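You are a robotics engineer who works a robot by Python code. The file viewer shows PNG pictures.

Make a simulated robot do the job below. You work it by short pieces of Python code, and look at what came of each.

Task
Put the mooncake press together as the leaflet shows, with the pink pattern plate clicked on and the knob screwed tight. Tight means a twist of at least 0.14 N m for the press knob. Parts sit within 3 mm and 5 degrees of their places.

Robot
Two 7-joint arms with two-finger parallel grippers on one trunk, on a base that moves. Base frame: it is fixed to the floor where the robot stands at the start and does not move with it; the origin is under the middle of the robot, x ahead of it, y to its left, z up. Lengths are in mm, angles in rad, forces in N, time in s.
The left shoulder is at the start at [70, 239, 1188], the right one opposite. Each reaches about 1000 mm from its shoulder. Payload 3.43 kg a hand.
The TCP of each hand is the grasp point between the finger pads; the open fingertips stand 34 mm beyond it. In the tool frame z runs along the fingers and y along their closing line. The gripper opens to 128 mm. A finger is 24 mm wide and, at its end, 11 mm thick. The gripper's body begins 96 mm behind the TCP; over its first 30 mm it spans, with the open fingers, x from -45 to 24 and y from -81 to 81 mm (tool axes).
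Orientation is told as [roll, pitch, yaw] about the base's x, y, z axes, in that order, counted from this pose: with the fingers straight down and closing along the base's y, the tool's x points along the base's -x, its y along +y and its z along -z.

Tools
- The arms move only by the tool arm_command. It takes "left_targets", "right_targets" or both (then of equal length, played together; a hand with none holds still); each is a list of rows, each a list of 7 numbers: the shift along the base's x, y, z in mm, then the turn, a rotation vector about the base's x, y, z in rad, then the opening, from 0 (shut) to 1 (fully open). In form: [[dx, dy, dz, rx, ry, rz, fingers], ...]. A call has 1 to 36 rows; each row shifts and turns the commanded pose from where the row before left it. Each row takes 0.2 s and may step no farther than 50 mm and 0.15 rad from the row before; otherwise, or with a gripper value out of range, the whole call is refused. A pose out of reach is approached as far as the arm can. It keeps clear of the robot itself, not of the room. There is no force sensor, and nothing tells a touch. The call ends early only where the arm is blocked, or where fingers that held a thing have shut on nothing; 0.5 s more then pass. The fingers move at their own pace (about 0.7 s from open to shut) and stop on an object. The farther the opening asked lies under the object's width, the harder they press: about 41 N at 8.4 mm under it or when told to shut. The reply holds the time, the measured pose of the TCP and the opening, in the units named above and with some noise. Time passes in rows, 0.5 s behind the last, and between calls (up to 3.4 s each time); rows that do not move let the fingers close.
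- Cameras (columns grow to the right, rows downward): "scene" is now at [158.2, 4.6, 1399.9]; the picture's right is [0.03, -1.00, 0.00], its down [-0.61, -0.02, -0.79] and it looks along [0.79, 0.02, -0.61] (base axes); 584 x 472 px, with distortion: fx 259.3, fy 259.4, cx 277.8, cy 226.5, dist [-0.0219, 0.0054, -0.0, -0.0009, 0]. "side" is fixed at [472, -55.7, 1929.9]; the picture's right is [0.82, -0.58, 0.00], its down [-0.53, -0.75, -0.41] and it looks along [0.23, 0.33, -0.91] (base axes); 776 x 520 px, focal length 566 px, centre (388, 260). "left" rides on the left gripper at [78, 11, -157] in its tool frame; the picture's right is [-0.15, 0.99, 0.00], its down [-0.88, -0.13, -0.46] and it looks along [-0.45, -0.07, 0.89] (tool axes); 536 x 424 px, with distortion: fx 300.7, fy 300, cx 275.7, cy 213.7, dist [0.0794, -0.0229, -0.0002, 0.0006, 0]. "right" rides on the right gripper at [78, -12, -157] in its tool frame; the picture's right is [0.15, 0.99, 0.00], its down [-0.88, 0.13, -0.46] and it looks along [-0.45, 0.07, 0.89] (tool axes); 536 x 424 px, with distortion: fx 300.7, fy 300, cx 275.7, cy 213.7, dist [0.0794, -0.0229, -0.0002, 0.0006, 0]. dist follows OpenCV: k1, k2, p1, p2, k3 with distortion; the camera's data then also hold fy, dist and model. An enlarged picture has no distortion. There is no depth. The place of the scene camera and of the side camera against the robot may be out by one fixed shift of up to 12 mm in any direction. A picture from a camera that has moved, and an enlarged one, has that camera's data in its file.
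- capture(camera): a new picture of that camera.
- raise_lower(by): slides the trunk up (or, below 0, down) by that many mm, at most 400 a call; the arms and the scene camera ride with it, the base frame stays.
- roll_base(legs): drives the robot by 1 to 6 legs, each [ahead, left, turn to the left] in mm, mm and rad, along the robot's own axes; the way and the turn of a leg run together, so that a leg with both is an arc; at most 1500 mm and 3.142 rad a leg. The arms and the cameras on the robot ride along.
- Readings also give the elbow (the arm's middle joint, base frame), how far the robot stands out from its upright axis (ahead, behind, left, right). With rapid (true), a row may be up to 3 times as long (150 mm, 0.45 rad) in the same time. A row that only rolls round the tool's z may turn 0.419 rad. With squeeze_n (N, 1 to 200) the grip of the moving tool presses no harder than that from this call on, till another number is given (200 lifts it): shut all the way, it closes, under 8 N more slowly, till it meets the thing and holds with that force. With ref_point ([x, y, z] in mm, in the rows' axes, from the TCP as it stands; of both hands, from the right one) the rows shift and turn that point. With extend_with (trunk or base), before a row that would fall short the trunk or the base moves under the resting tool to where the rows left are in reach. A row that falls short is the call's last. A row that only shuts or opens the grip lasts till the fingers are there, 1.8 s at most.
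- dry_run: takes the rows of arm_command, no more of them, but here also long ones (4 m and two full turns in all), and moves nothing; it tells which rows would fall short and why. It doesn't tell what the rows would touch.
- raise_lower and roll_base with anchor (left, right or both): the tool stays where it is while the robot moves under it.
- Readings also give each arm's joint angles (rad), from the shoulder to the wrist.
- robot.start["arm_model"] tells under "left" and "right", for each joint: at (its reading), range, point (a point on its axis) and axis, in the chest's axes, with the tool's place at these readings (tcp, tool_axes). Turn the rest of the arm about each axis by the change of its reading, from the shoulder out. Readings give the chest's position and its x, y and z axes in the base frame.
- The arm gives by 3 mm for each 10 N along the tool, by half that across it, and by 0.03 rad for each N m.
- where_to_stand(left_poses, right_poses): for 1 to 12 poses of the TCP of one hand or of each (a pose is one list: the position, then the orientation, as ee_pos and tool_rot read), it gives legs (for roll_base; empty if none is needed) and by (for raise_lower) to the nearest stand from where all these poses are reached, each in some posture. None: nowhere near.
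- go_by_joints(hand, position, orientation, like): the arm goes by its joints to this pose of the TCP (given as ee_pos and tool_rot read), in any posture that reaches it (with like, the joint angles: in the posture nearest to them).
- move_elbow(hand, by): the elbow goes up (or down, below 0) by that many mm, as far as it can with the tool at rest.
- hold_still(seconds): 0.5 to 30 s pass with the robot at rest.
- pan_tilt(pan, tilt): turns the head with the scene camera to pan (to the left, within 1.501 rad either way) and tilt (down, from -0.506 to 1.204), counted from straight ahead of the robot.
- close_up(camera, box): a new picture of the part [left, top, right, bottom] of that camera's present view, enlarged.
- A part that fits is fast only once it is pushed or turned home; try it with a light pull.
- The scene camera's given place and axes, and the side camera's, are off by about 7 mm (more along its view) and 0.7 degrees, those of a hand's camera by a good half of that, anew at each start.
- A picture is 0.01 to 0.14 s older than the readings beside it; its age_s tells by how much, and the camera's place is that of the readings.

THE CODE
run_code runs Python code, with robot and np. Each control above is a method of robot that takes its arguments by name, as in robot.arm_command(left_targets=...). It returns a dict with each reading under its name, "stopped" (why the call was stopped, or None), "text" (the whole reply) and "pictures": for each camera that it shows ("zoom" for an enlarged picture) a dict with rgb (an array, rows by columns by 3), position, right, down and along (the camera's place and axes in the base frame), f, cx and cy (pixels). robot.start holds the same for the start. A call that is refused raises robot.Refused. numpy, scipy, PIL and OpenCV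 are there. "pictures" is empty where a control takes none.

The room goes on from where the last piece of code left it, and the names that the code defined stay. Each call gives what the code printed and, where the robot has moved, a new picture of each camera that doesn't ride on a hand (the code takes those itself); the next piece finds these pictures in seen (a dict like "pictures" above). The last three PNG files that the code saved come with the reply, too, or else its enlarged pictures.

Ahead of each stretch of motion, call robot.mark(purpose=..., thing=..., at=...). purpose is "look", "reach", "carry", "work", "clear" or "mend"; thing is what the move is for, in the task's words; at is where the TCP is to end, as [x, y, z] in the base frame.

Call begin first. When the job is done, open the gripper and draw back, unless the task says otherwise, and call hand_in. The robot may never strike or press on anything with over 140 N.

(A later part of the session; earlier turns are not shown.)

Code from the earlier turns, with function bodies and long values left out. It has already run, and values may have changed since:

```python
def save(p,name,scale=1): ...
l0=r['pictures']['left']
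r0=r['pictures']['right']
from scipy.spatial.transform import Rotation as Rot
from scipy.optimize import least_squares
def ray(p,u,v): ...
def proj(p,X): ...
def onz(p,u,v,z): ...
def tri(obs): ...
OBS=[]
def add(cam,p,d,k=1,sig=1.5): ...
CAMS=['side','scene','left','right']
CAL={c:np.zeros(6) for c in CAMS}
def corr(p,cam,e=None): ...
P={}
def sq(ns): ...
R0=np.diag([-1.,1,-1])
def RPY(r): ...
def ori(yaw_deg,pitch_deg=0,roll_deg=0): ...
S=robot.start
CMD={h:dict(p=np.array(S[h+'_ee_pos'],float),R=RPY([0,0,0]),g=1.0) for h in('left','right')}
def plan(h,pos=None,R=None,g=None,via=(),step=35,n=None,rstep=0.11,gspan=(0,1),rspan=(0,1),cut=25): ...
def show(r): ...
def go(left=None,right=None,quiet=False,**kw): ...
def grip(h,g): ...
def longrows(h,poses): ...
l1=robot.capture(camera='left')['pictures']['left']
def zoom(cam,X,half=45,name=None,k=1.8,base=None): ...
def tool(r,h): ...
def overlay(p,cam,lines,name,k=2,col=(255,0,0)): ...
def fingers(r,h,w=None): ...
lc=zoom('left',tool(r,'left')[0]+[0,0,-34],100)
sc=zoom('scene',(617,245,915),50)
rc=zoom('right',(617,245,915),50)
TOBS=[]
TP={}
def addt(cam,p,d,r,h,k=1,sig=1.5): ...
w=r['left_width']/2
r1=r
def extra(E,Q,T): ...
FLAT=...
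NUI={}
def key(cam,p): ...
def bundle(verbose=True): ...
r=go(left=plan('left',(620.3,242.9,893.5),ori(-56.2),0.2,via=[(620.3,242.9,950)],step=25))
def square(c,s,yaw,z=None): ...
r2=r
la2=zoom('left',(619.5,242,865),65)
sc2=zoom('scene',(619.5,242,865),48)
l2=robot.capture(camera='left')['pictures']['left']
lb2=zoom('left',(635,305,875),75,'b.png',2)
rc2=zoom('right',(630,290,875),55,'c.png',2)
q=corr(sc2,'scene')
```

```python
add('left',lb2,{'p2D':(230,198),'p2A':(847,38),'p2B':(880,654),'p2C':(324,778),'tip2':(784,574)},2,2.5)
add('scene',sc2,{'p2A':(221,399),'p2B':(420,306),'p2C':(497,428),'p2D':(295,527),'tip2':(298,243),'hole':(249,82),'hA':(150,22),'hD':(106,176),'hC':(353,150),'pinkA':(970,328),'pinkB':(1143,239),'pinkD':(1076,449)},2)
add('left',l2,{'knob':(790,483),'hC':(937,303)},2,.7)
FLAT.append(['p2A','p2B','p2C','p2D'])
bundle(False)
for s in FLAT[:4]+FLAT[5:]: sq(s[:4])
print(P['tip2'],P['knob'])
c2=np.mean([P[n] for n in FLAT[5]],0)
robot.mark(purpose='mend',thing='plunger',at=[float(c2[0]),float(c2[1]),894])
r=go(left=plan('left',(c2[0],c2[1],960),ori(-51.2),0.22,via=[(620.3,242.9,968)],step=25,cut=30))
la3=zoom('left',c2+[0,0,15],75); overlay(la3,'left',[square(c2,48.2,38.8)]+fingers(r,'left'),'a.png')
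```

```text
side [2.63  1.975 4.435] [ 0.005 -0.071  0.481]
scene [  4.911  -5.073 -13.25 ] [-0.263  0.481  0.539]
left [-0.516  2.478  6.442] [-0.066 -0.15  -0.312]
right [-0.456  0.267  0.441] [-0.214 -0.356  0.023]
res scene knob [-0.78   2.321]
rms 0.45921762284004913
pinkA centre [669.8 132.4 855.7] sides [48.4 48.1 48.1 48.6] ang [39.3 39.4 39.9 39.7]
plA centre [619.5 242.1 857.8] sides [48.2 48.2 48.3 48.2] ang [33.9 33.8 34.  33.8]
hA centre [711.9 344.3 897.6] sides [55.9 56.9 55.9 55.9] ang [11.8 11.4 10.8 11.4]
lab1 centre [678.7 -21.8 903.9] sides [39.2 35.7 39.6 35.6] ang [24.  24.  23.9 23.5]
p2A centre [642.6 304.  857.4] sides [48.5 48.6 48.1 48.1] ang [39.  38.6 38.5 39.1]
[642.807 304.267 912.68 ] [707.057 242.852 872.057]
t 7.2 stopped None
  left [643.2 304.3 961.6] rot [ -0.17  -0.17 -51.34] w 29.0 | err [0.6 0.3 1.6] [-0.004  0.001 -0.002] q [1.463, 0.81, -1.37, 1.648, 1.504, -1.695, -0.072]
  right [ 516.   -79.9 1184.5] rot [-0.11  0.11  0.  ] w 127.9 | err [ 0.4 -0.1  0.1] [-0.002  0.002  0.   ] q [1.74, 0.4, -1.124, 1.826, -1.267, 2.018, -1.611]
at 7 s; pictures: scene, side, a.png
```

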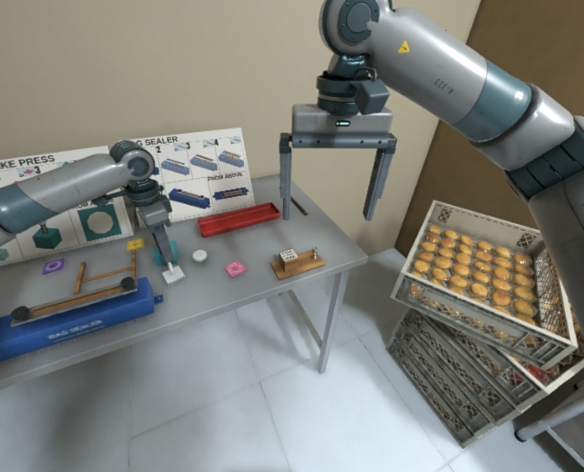

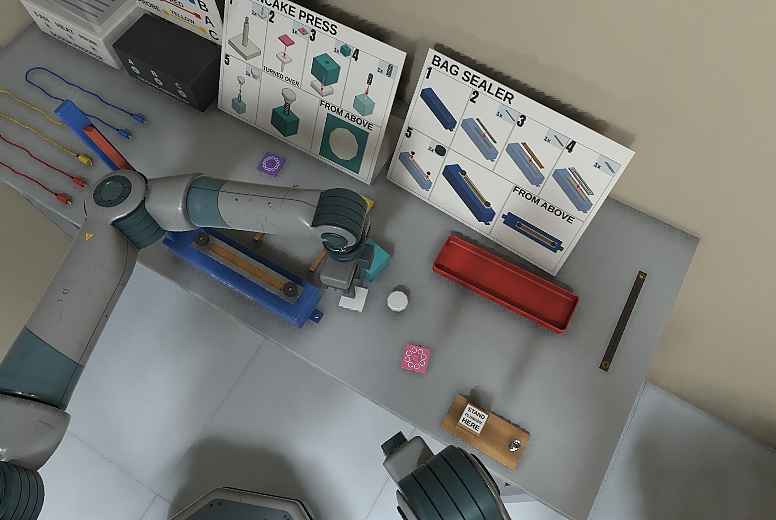

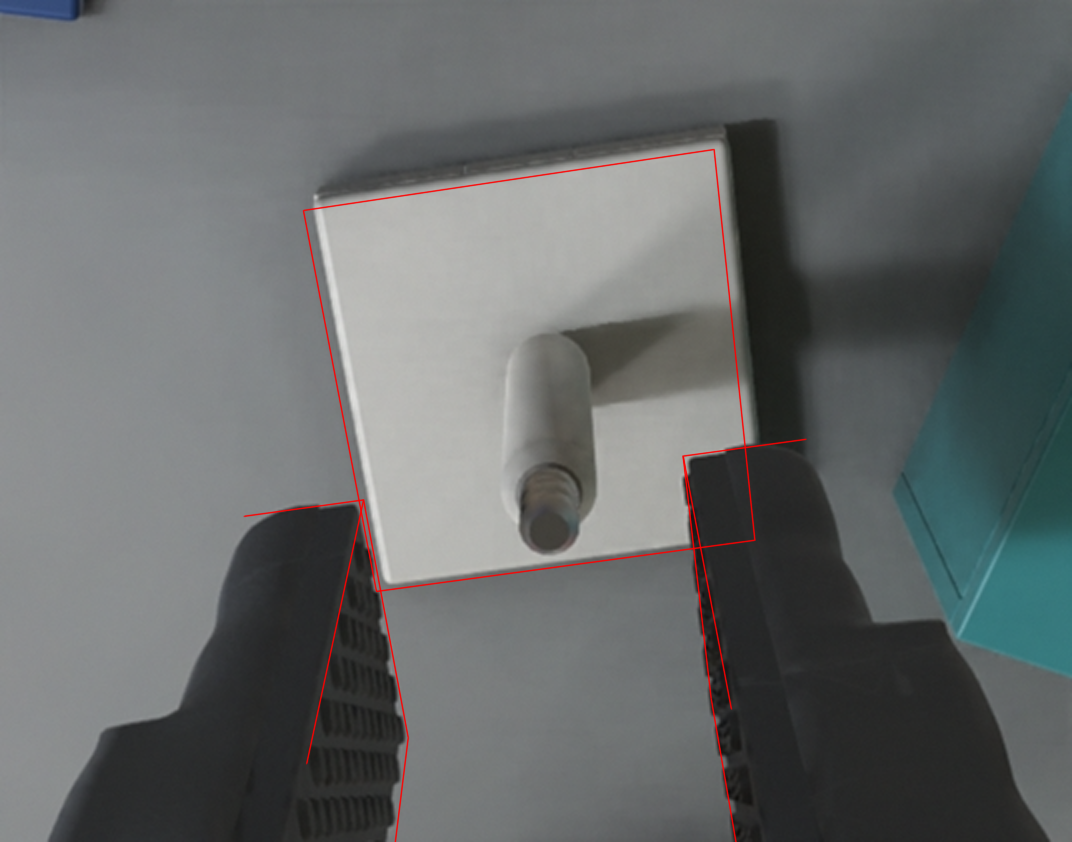

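```python
MOUNT={}
for h,p in(('left',l0),('right',r0)):
    t,M=tool(S,h); C=np.stack([p['right'],p['down'],p['along']],1)
    MOUNT[h]=(M.T@(p['position']-t),M.T@C); print(h,MOUNT[h])
def toolp(p,h):
    C=np.stack([p['right'],p['down'],p['along']],1); M=C@MOUNT[h][1].T
    return p['position']-M@MOUNT[h][0],M
def tp(p,h):
    t,M=toolp(p,h); return t.round(2),Rot.from_matrix(M@R0).as_euler('xyz',degrees=True).round(2)
for rr,p in((r1,l1),(r2,la2),(r2,lb2),(r,la3)): print(rr['left_ee_pos'],np.degrees(rr['left_tool_rot']),tp(p,'left'))
print(tp(robot.capture(camera='left')['pictures']['left'],'left'))
add('left',la3,{'p2D':(313,202),'p2A':(727,137),'p2C':(383,587),'tip2':(548,529)},2,2)
robot.mark(purpose='reach',thing='plunger',at=[643,305,894])
r=go(left=plan('left',(642.8,304.6,893.5),step=14))
la4=zoom('left',c2+[0,0,5],65); overlay(la4,'left',[square(c2,48.2,38.8)]+fingers(r,'left'),'a.png'); print(tp(la4,'left'))
sc4=zoom('scene',c2,48,'b.png',2)
```

```text
left (array([  77.502,   10.121, -156.056]), array([[-0.149, -0.88 , -0.451],
       [ 0.989, -0.133, -0.067],
       [-0.001, -0.455,  0.89 ]]))
right (array([  77.413,  -11.013, -156.524]), array([[ 0.146, -0.881, -0.451],
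       [ 0.989,  0.129,  0.067],
       [-0.001, -0.456,  0.89 ]]))
[616.4, 244.0, 975.9] [ -0.057  -0.115 -55.863] (array([617.09, 245.36, 978.27]), array([ -0.06,   0.04, -55.7 ]))
[620.3, 243.7, 894.9] [ -0.401   0.115 -56.436] (array([620.16, 243.73, 895.47]), array([ -0.28,   0.08, -56.19]))
[620.3, 243.7, 894.9] [ -0.401   0.115 -56.436] (array([620.16, 243.73, 895.47]), array([ -0.28,   0.08, -56.19]))
[643.2, 304.3, 961.6] [ -0.172  -0.172 -51.337] (array([643.56, 306.08, 962.  ]), array([ -0.21,  -0.24, -51.18]))
(array([643.56, 306.08, 962.  ]), array([ -0.21,  -0.24, -51.18]))
t 9.1 stopped None
  left [643.1 304.  895.2] rot [ -0.17  -0.17 -51.22] w 29.0 | err [ 0.3 -0.6  1.7] [-0.004  0.001 -0.   ] q [1.375, 0.81, -1.414, 1.639, 1.436, -1.588, -0.08]
  right [ 516.   -79.8 1184.7] rot [-0.11  0.11  0.  ] w 127.9 | err [0.4 0.  0.3] [-0.002  0.002  0.   ] q [1.737, 0.4, -1.124, 1.829, -1.269, 2.016, -1.609]
(array([642.72, 305.84, 895.99]), array([ -0.28,  -0.16, -51.07]))
at 9 s; pictures: scene, side, a.png, b.png
```

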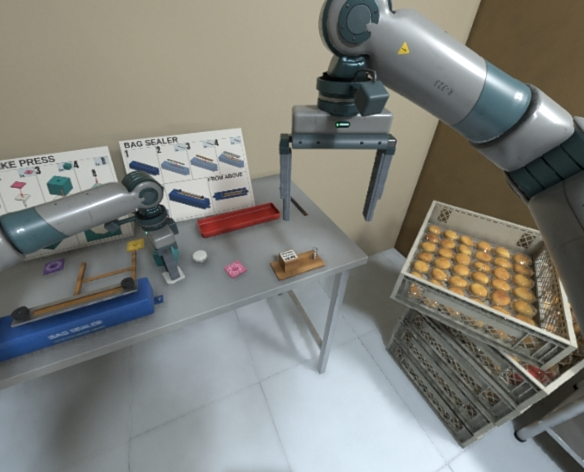

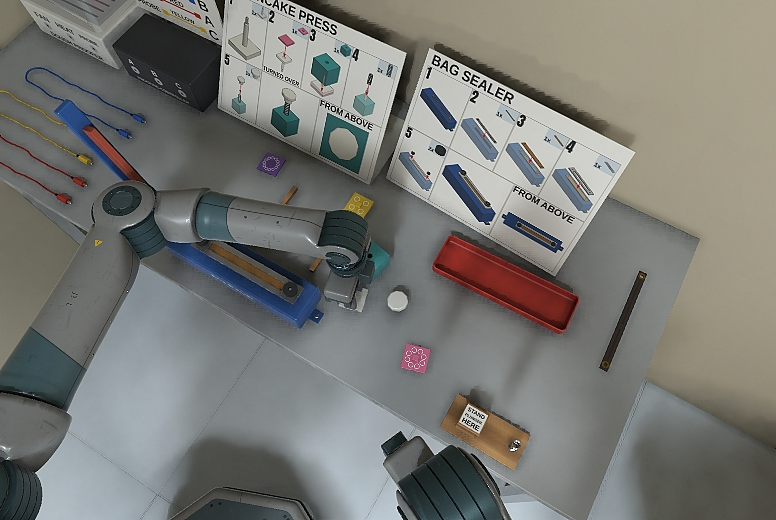

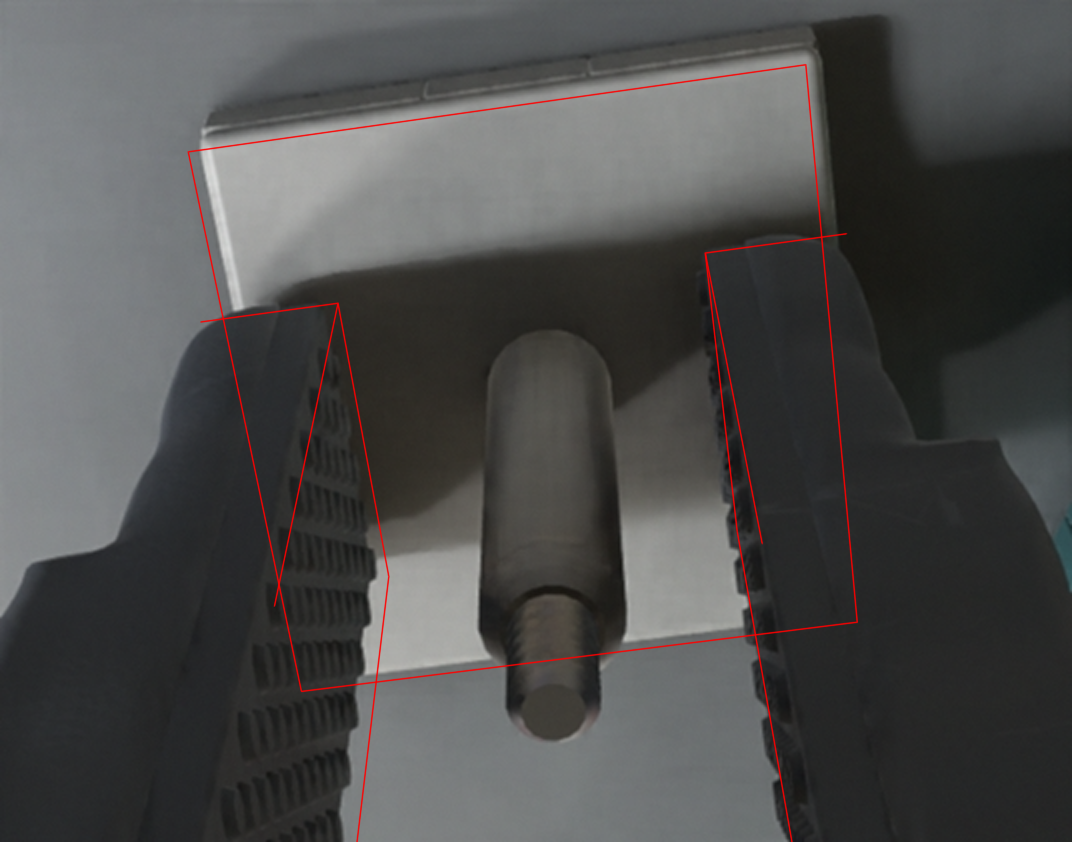

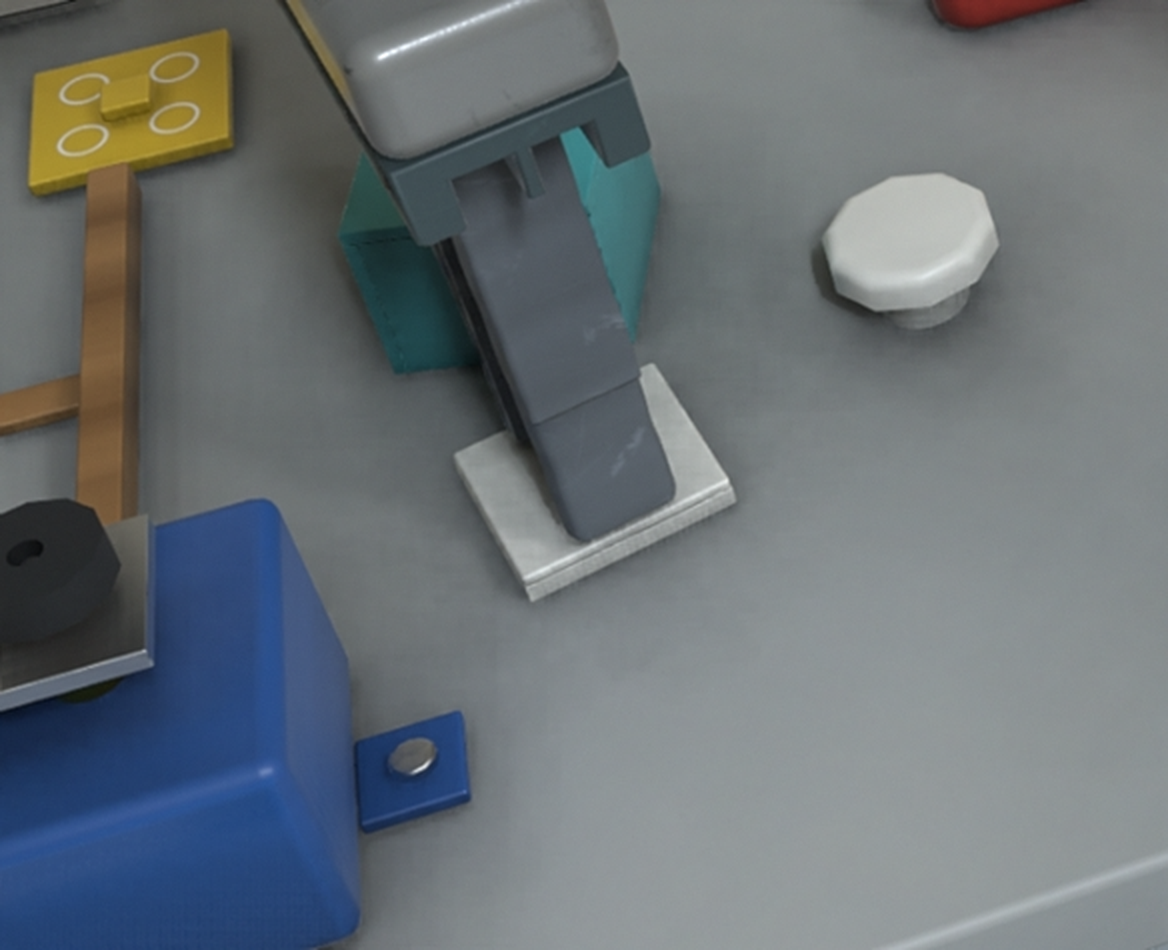

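```python
r4=r
print(r['pictures'].keys())
if 'left' in r['pictures']: print(tp(r['pictures']['left'],'left'))
r=go(left=[[0.6,0.5,-1.5,0,0,0,0.22],[0,0,0,0,0,0,0]])
r5=r
la5=zoom('left',c2+[0,0,5],65,'a.png',2); print(tp(la5,'left'))
if 'left' in r['pictures']: print(tp(r['pictures']['left'],'left'))
print(tp(robot.capture(camera='right')['pictures']['right'],'right'),tp(rc2,'right'),tp(rc,'right'))
```

```text
dict_keys([])
t 10.1 stopped None
  left [643.  304.7 894. ] rot [ -0.17  -0.17 -51.22] w 8.6 | err [-0.4 -0.4  2. ] [-0.004  0.001 -0.   ] q [1.372, 0.81, -1.414, 1.637, 1.435, -1.588, -0.08]
  right [ 515.9  -79.8 1184.6] rot [-0.11  0.11  0.  ] w 127.9 | err [0.3 0.  0.2] [-0.002  0.002  0.   ] q [1.737, 0.4, -1.124, 1.829, -1.269, 2.016, -1.609]
(array([643.39, 306.19, 896.26]), array([ -0.31,  -0.13, -51.15]))
(array([ 515.14,  -80.59, 1185.37]), array([-0.1 ,  0.13, -0.02])) (array([ 515.14,  -80.75, 1185.39]), array([-0.09,  0.13, -0.02])) (array([ 515.24,  -80.75, 1185.39]), array([-0.09,  0.13, -0.02]))
at 10 s; pictures: scene, side, a.png
```

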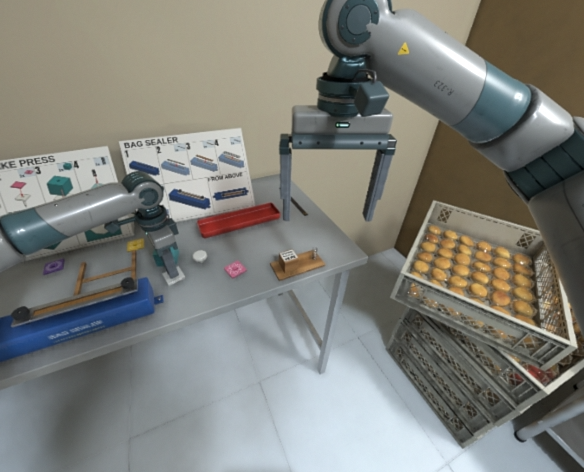

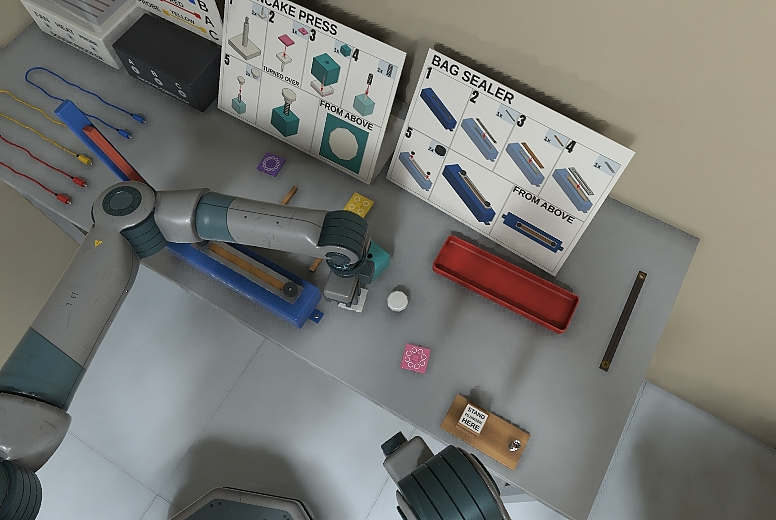

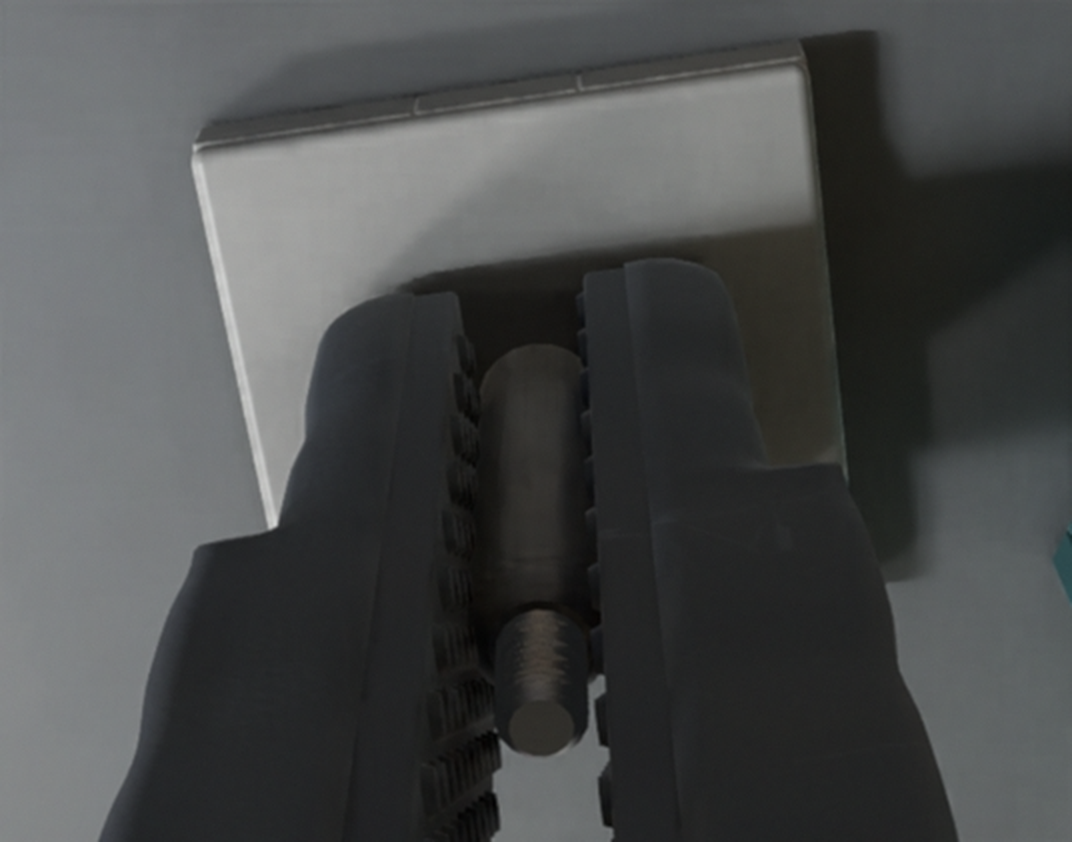

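```python
robot.mark(purpose='carry',thing='plunger onto the pink pattern plate',at=[670,133,899])
c=CMD['left']['p']
r=go(left=plan('left',(670.2,132.8,917),ori(-50.5),via=[(c[0],c[1],938),(670.2,132.8,938)],step=25,cut=25))
r6=r
la6=zoom('left',(670,132,875),70,'a.png',2); print(tp(la6,'left'))
sc6=zoom('scene',(670,132,870),48,'b.png',2)
rc6=zoom('right',(670,132,870),45,'c.png',2)
```

```text
t 12.9 stopped None
  left [668.4 130.8 918.6] rot [  0.    -0.17 -50.31] w 8.6 | err [-1.8 -2.   1.6] [-0.002 -0.002  0.003] q [1.429, 0.468, -1.414, 1.518, 1.435, -1.651, 0.157]
  right [ 514.4  -81.5 1184.6] rot [-0.11  0.11  0.  ] w 127.9 | err [-1.2 -1.7  0.2] [-0.002  0.002  0.   ] q [1.742, 0.4, -1.122, 1.826, -1.264, 2.018, -1.609]
(array([669.16, 131.09, 919.83]), array([ -0.01,  -0.15, -50.02]))
at 13 s; pictures: scene, side, a.png, b.png, c.png
```

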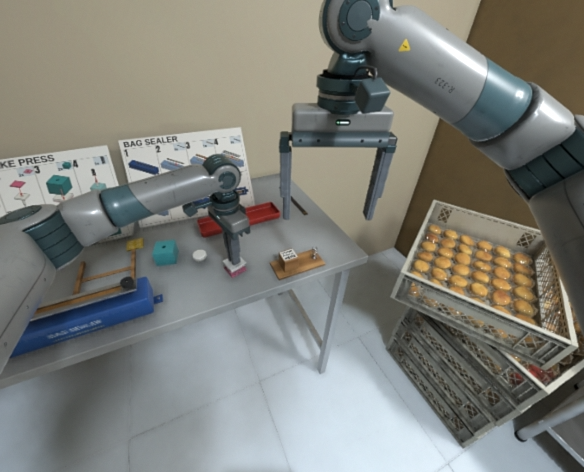

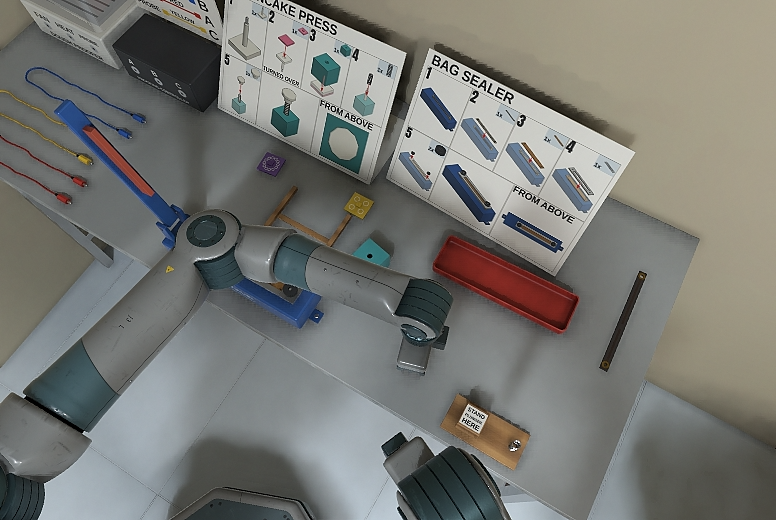

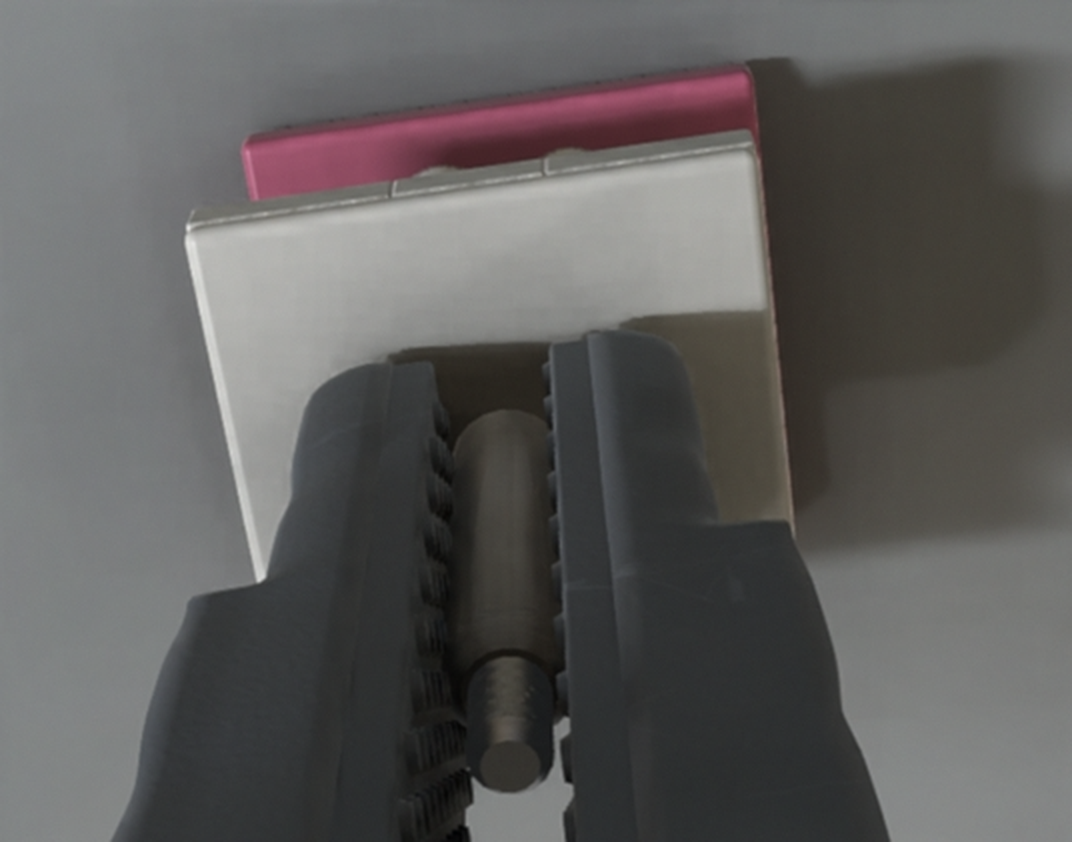

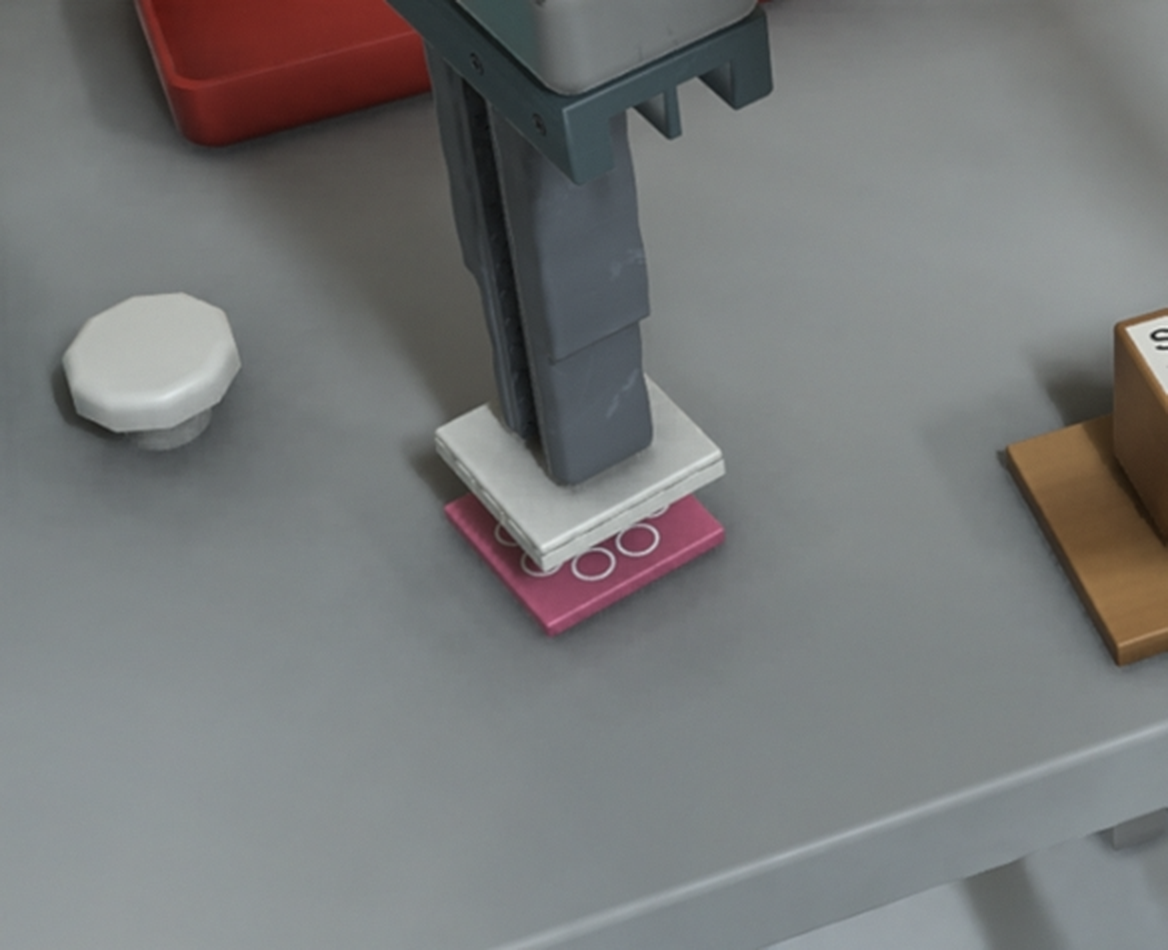

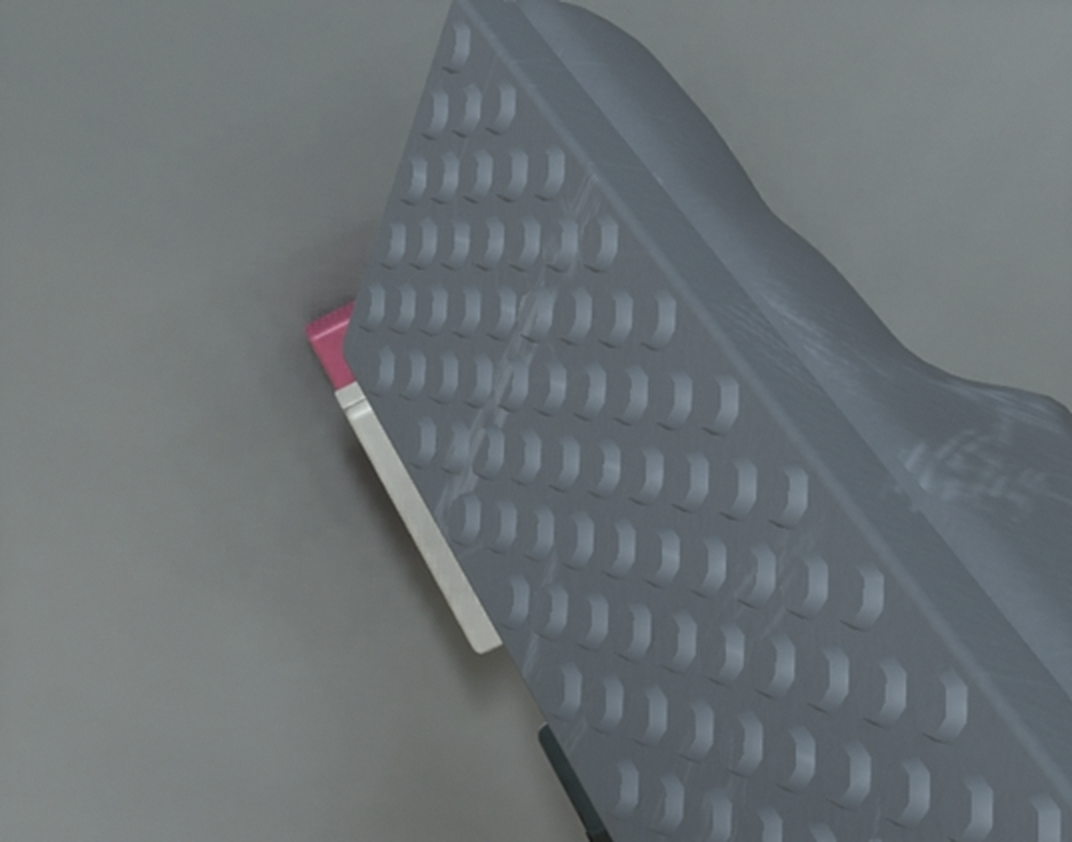

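```python
def px(u,v,k=2): return (u+.5)/k-.5,(v+.5)/k-.5
def fitsq(obs,s,x0,zprior=None):
    # obs: (cam,pic,corner idx,u,v) in 2x pixels; corners idx of square()
    def res(x):
        C=square(x[:3],s,x[3]); o=[]
        for cam,p,i,u,v in obs: o+=list(proj(corr(p,cam),C[i])[0]-px(u,v))
        if zprior: o.append((x[2]-zprior[0])/zprior[1])
        return o
    f=least_squares(res,x0); return f.x,np.round(f.fun,1)
print(np.array(square((670,132,856),48,39.5)))
# idx0=B(far), 1=C, 2=D, 3=A
pk=fitsq([('left',la6,2,241,150),('left',la6,3,756,76),('scene',sc6,3,443,507),('scene',sc6,2,550,626),('scene',sc6,1,726,529)],48.2,[670,132,856,39.5]);print(pk)
pl=fitsq([('left',la6,2,183,236),('left',la6,3,758,153),('scene',sc6,3,434,432),('scene',sc6,2,542,549),('scene',sc6,1,723,452)],48.2,[670,132,880,39.5]);print(pl)
print(pk[0]-pl[0])
pk=fitsq([('left',la6,2,241,150),('left',la6,3,756,76)],48.2,[670,132,856,39.5]);print(pk)
pl=fitsq([('left',la6,2,183,236),('left',la6,3,758,153)],48.2,[670,132,880,39.5]);print(pl)
print(pk[0]-pl[0]); print(r['text'])
```

```text
[[673.253 165.785 856.   ]
 [703.785 128.747 856.   ]
 [666.747  98.215 856.   ]
 [636.215 135.253 856.   ]
 [673.253 165.785 856.   ]]
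(array([669.895, 131.596, 856.735, -50.226]), array([ 0.6, -1.1, -0.7, -0.9,  2.3, -1.2,  1. , -0.7,  0.9, -1. ]))
(array([668.283, 130.064, 883.896, -50.036]), array([-0.3, -0.8,  0.4, -0.9,  1.8, -1.4,  1.4, -0.1,  0.9, -0.6]))
[  1.612   1.532 -27.161  -0.19 ]
(array([669.867, 131.671, 857.888, -50.211]), array([0., 0., 0., 0.]))
(array([668.397, 129.843, 883.492, -50.042]), array([0., 0., 0., 0.]))
[  1.47    1.827 -25.604  -0.169]
time: 12.9
left_ee_pos: [668.4, 130.8, 918.6]
left_tool_rot: [0.0, -0.003, -0.878]
left_width: 8.6
left_joint angles: [1.429, 0.468, -1.414, 1.518, 1.435, -1.651, 0.157]
left_elbow: [465.7, 403.5, 1136.5]
right_ee_pos: [514.4, -81.5, 1184.6]
right_tool_rot: [-0.002, 0.002, 0.0]
right_width: 127.9
right_joint angles: [1.742, 0.4, -1.122, 1.826, -1.264, 2.018, -1.609]
right_elbow: [471.7, -379.8, 1270.9]
left joints allow a turn about the tool's z of: [3.142, -2.967]
trunk travel left (down, up): [-668.0, 272.0]
robot x, y, heading: [-0.9, 2.1, 0.003]
stands out: [734.0, 299.0, 481.0, 455.0]
chest position: [5.2, 0.4, 1186.4]
chest axes: [[1.0, 0.0, -0.0047], [0.0, 1.0, -0.0002], [0.0047, 0.0002, 1.0]]
head pan, tilt: [0.03, 0.649]
at 13 s; pictures: none, as the robot has not moved
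```

```python
r=go(left=plan('left',CMD['left']['p']+[1.55,1.65,-11],ori(-50.7),n=3))
la7=zoom('left',(670,132,865),70,'a.png',2); print(tp(la7,'left'))
sc7=zoom('scene',(670,132,865),48,'b.png',2)
```

```text
t 13.9 stopped None
  left [671.8 133.3 907.3] rot [ -0.06  -0.17 -50.76] w 8.6 | err [ 0.  -1.2  1.3] [-0.003 -0.001 -0.001] q [1.414, 0.466, -1.419, 1.503, 1.421, -1.635, 0.134]
  right [ 514.5  -81.6 1184.5] rot [-0.11  0.11  0.  ] w 127.9 | err [-1.1 -1.8  0.1] [-0.002  0.002  0.   ] q [1.742, 0.4, -1.122, 1.826, -1.265, 2.018, -1.609]
(array([673.06, 132.13, 908.85]), array([ -0.13,  -0.22, -50.7 ]))
at 14 s; pictures: scene, side, a.png, b.png
```

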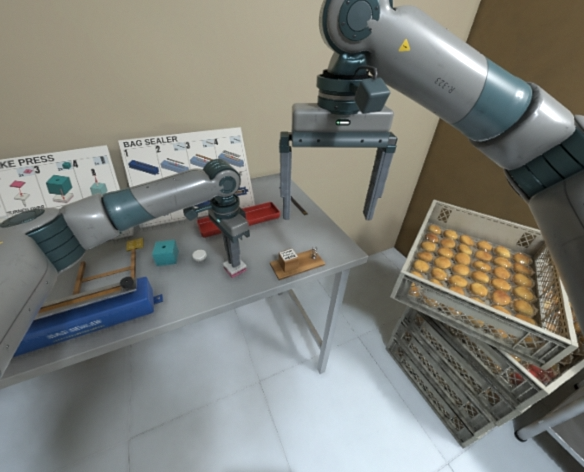

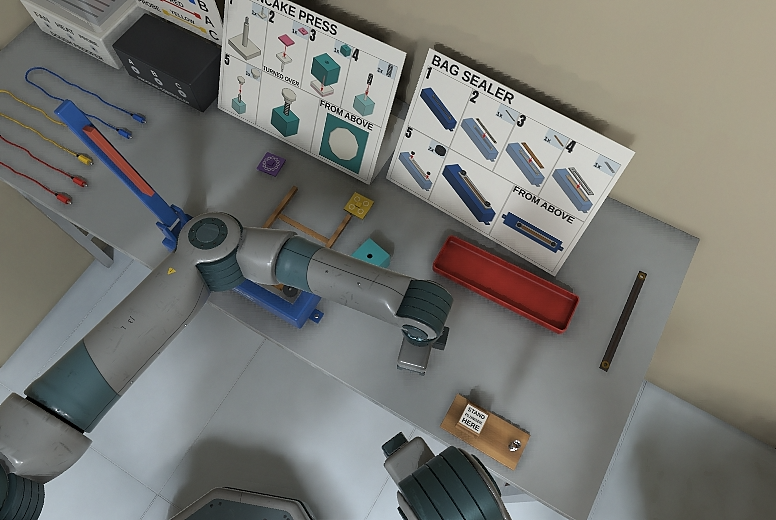

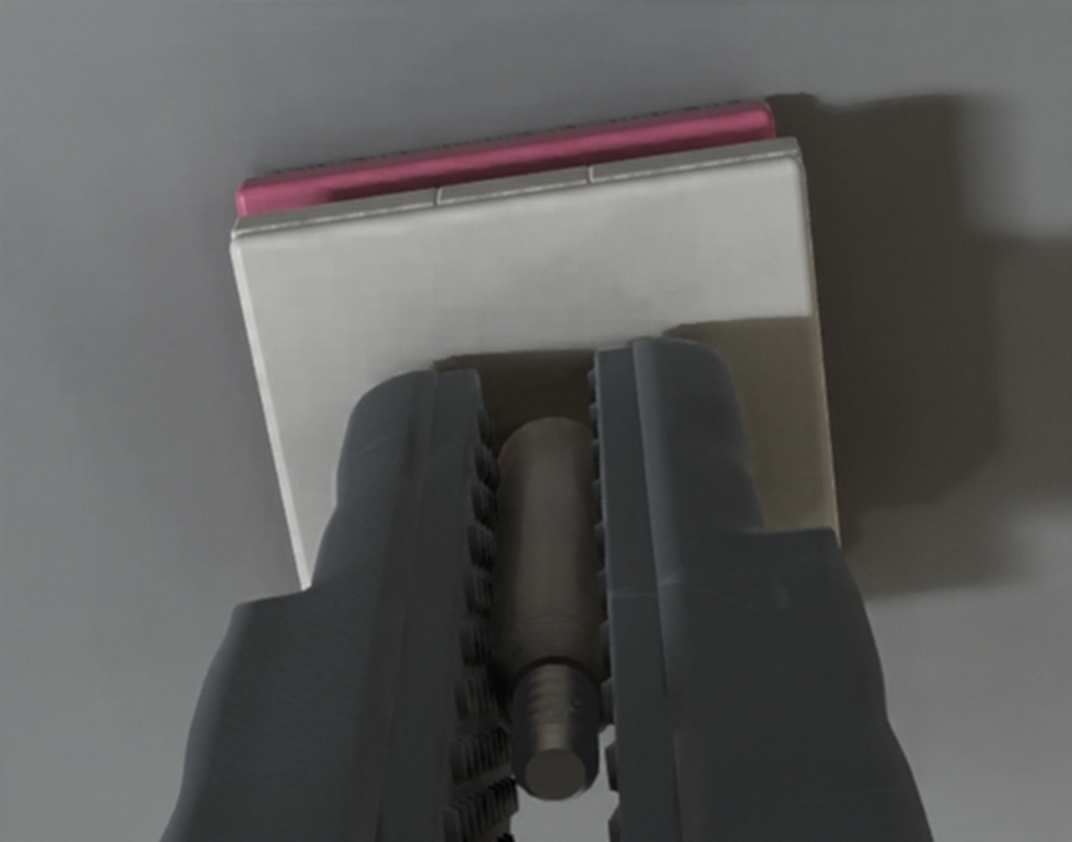

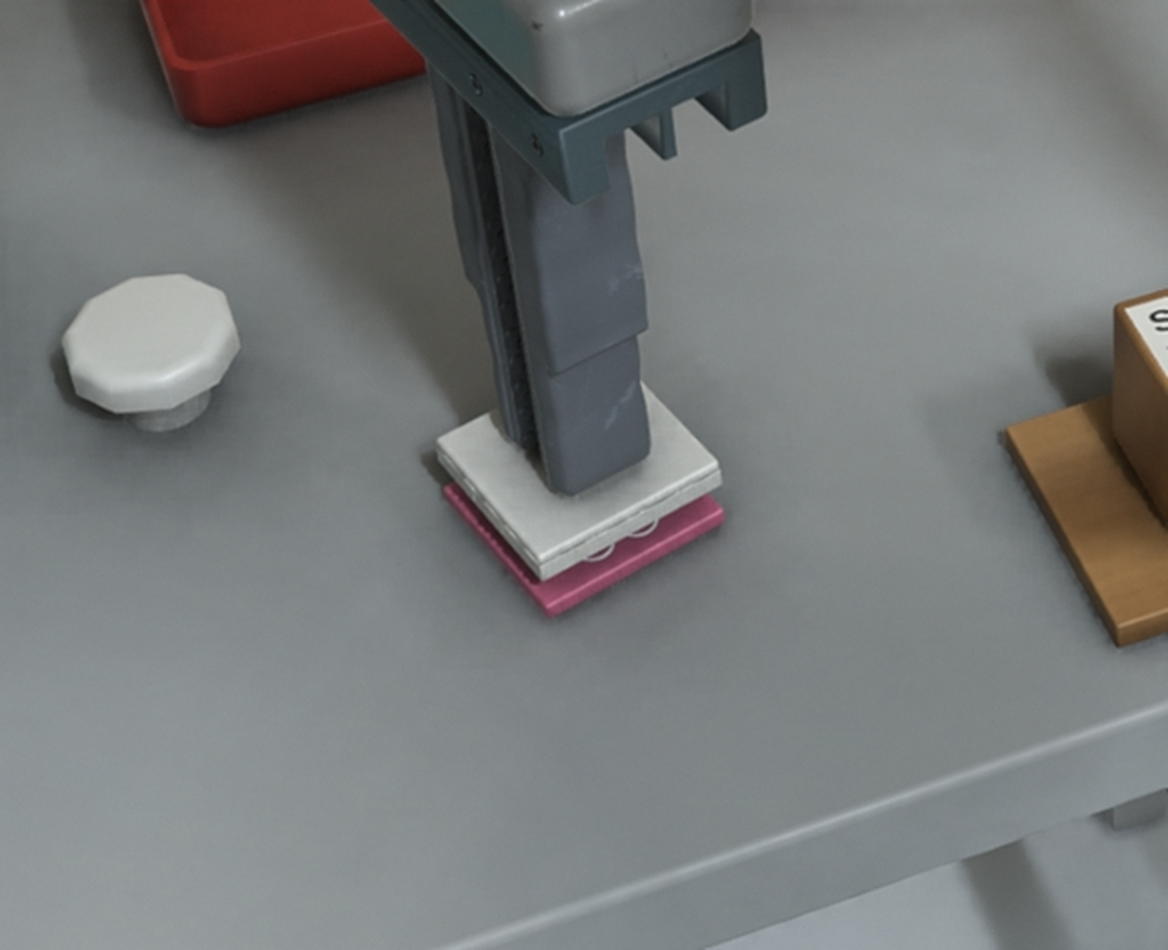

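```python
A=[('left',la7,2,234,196),('left',la7,3,774,113),('scene',sc7,3,442,488),('scene',sc7,2,550,607),('scene',sc7,1,725,510)]
B=[('left',la7,2,228,245),('left',la7,3,804,162),('scene',sc7,3,435,442),('scene',sc7,2,541,559),('scene',sc7,1,720,463)]
for m in(5,2):
    pk=fitsq(A[:m],48.2,[670,132,856,-50]);pl=fitsq(B[:m],48.2,[670,132,870,-50]);print(pk,pl,pk[0]-pl[0])
```

```text
(array([670.999, 130.668, 856.689, -50.382]), array([ 1. , -3.1, -1.2, -2.2,  5.1, -2.9,  3.1, -2.4,  3.5, -2.5])) (array([672.203, 130.815, 871.425, -50.799]), array([ 0.7, -3. , -0.9, -2.3,  4.9, -3.8,  3.6, -2.3,  3.5, -2.2])) [ -1.204  -0.147 -14.736   0.417]
(array([671.082, 130.732, 858.625, -50.255]), array([-0.,  0., -0.,  0.])) (array([672.304, 130.789, 872.766, -50.703]), array([ 0.,  0.,  0., -0.])) [ -1.222  -0.057 -14.141   0.448]
at 14 s; pictures: none, as the robot has not moved
```

```python
r=go(left=[[-1.0,-0.1,-0.3,0,0,0.005,0],[0,0,-0.4,0,0,0,0],[0,0,-1.3,0,0,0,0],[0,0,-1.5,0,0,0,0],[0,0,-1.5,0,0,0,0]])
la8=zoom('left',(670,132,865),70,'a.png',2); print(tp(la8,'left'))
sc8=zoom('scene',(670,132,865),48,'b.png',2)
```

```text
t 15.2 stopped None
  left [669.5 131.5 903.5] rot [ -0.06  -0.11 -50.36] w 8.6 | err [-1.2 -2.9  2.5] [-0.002 -0.001  0.001] q [1.407, 0.466, -1.431, 1.504, 1.417, -1.623, 0.145]
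  right [ 514.4  -81.6 1184.5] rot [-0.11  0.11  0.  ] w 127.9 | err [-1.2 -1.8  0.1] [-0.002  0.002  0.   ] q [1.738, 0.4, -1.124, 1.831, -1.269, 2.016, -1.609]
(array([671.62, 133.01, 902.82]), array([ -0.13,  -0.06, -50.22]))
at 15 s; pictures: scene, side, a.png, b.png
```

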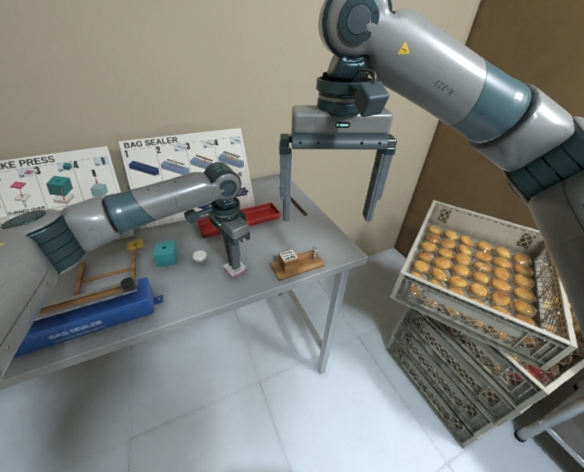

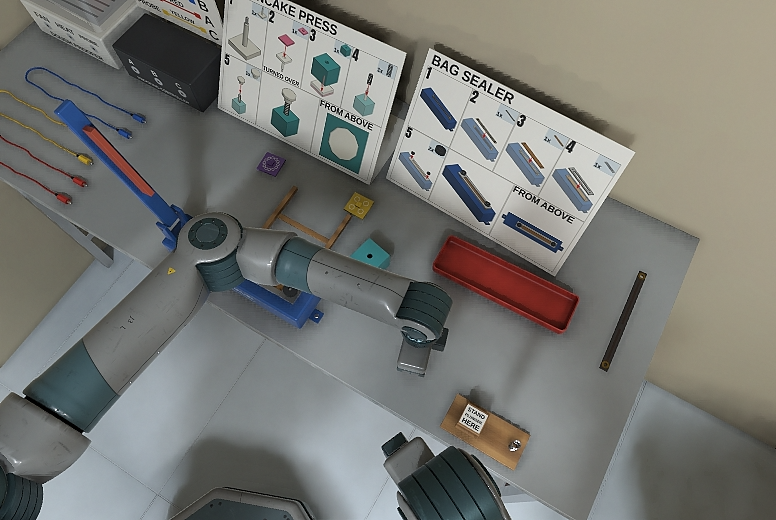

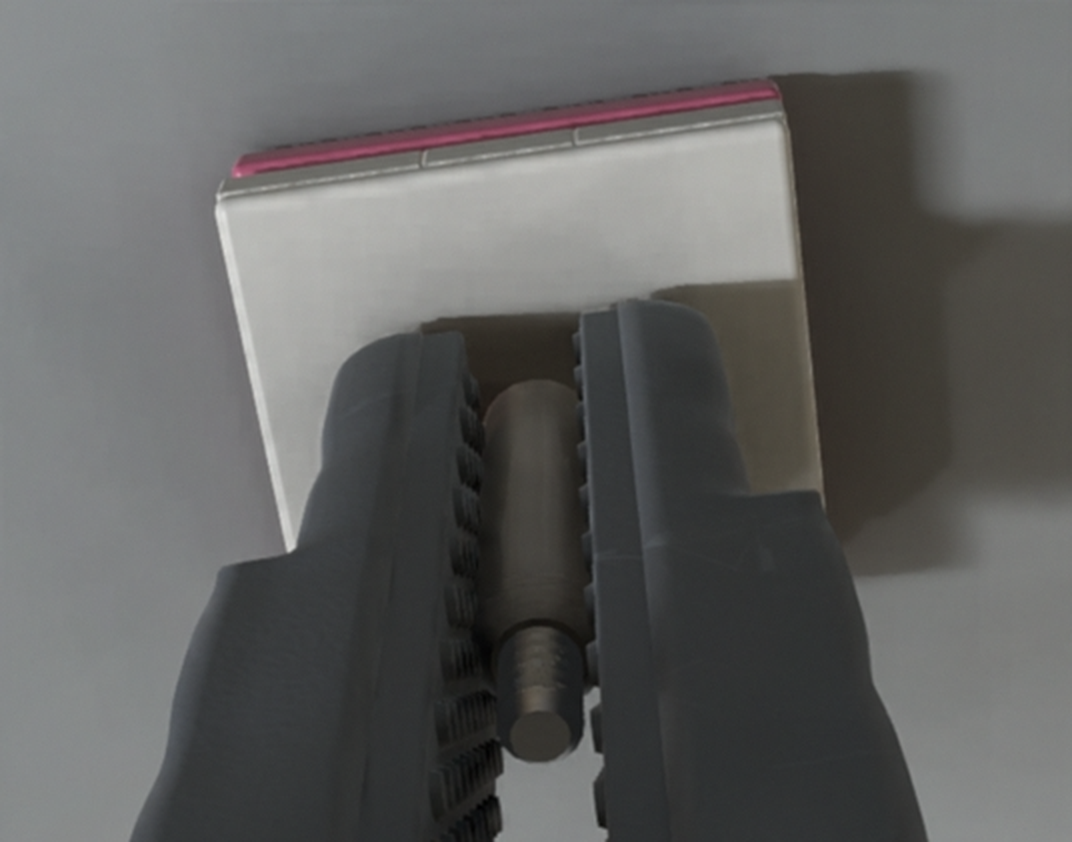

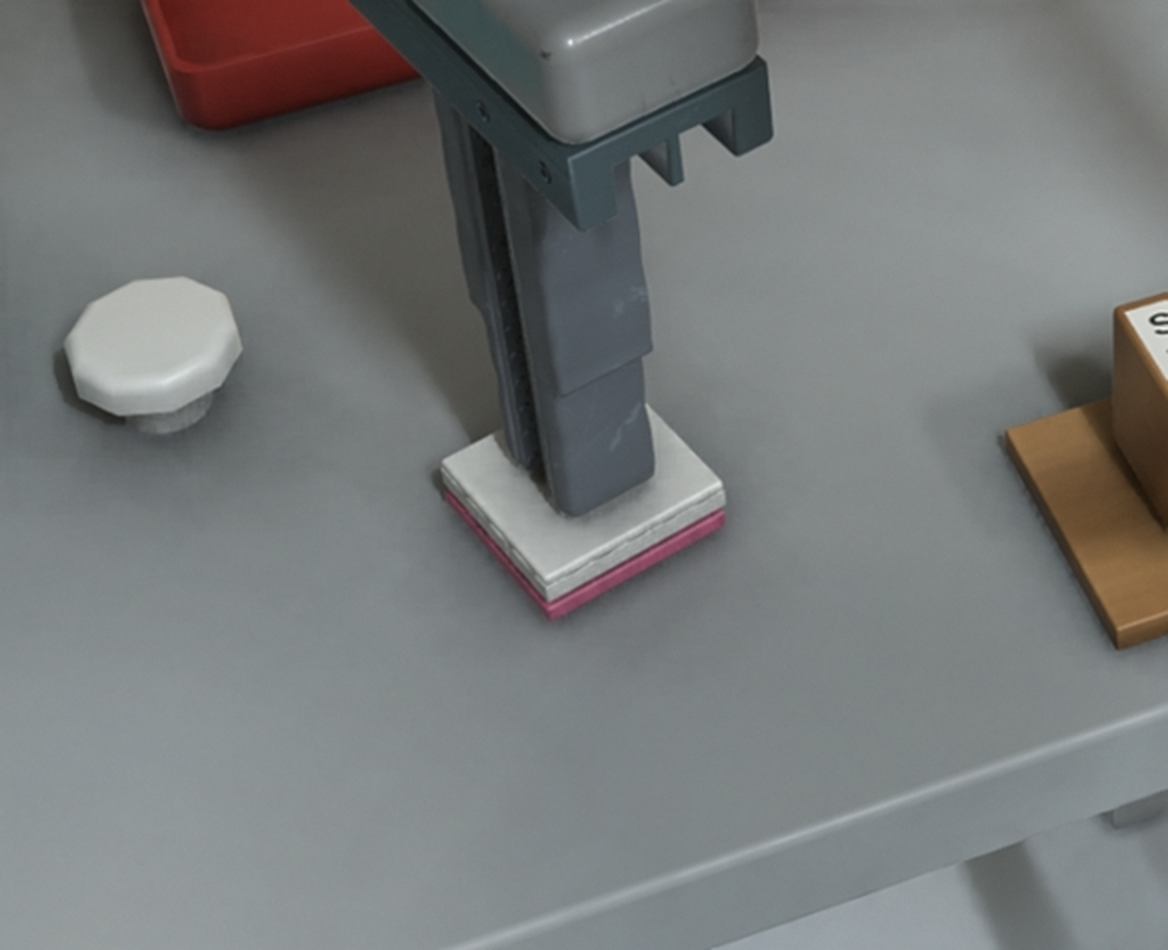

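```python
robot.mark(purpose='work',thing='click the pink pattern plate onto the plunger',at=[670,132,898])
r=go(left=[[0,0,-2.2,0,0,0,0]]*5+[[0]*7])
la9=zoom('left',(670,132,865),70,'a.png',2); print(tp(la9,'left'))
sc9=zoom('scene',(670,132,865),48,'b.png',2)
```

```text
t 16.4 stopped None
  left [669.7 132.  900.7] rot [  0.17  -0.17 -50.25] w 8.6 | err [-1.  -2.4 10.7] [-0.    -0.004  0.003] q [1.4, 0.466, -1.431, 1.503, 1.408, -1.618, 0.145]
  right [ 516.   -81.7 1184.7] rot [-0.11  0.11  0.  ] w 127.9 | err [ 0.4 -1.9  0.3] [-0.002  0.002  0.   ] q [1.737, 0.4, -1.124, 1.827, -1.271, 2.014, -1.611]
(array([670.09, 132.91, 900.8 ]), array([  0.06,  -0.21, -50.24]))
at 16 s; pictures: scene, side, a.png, b.png
```

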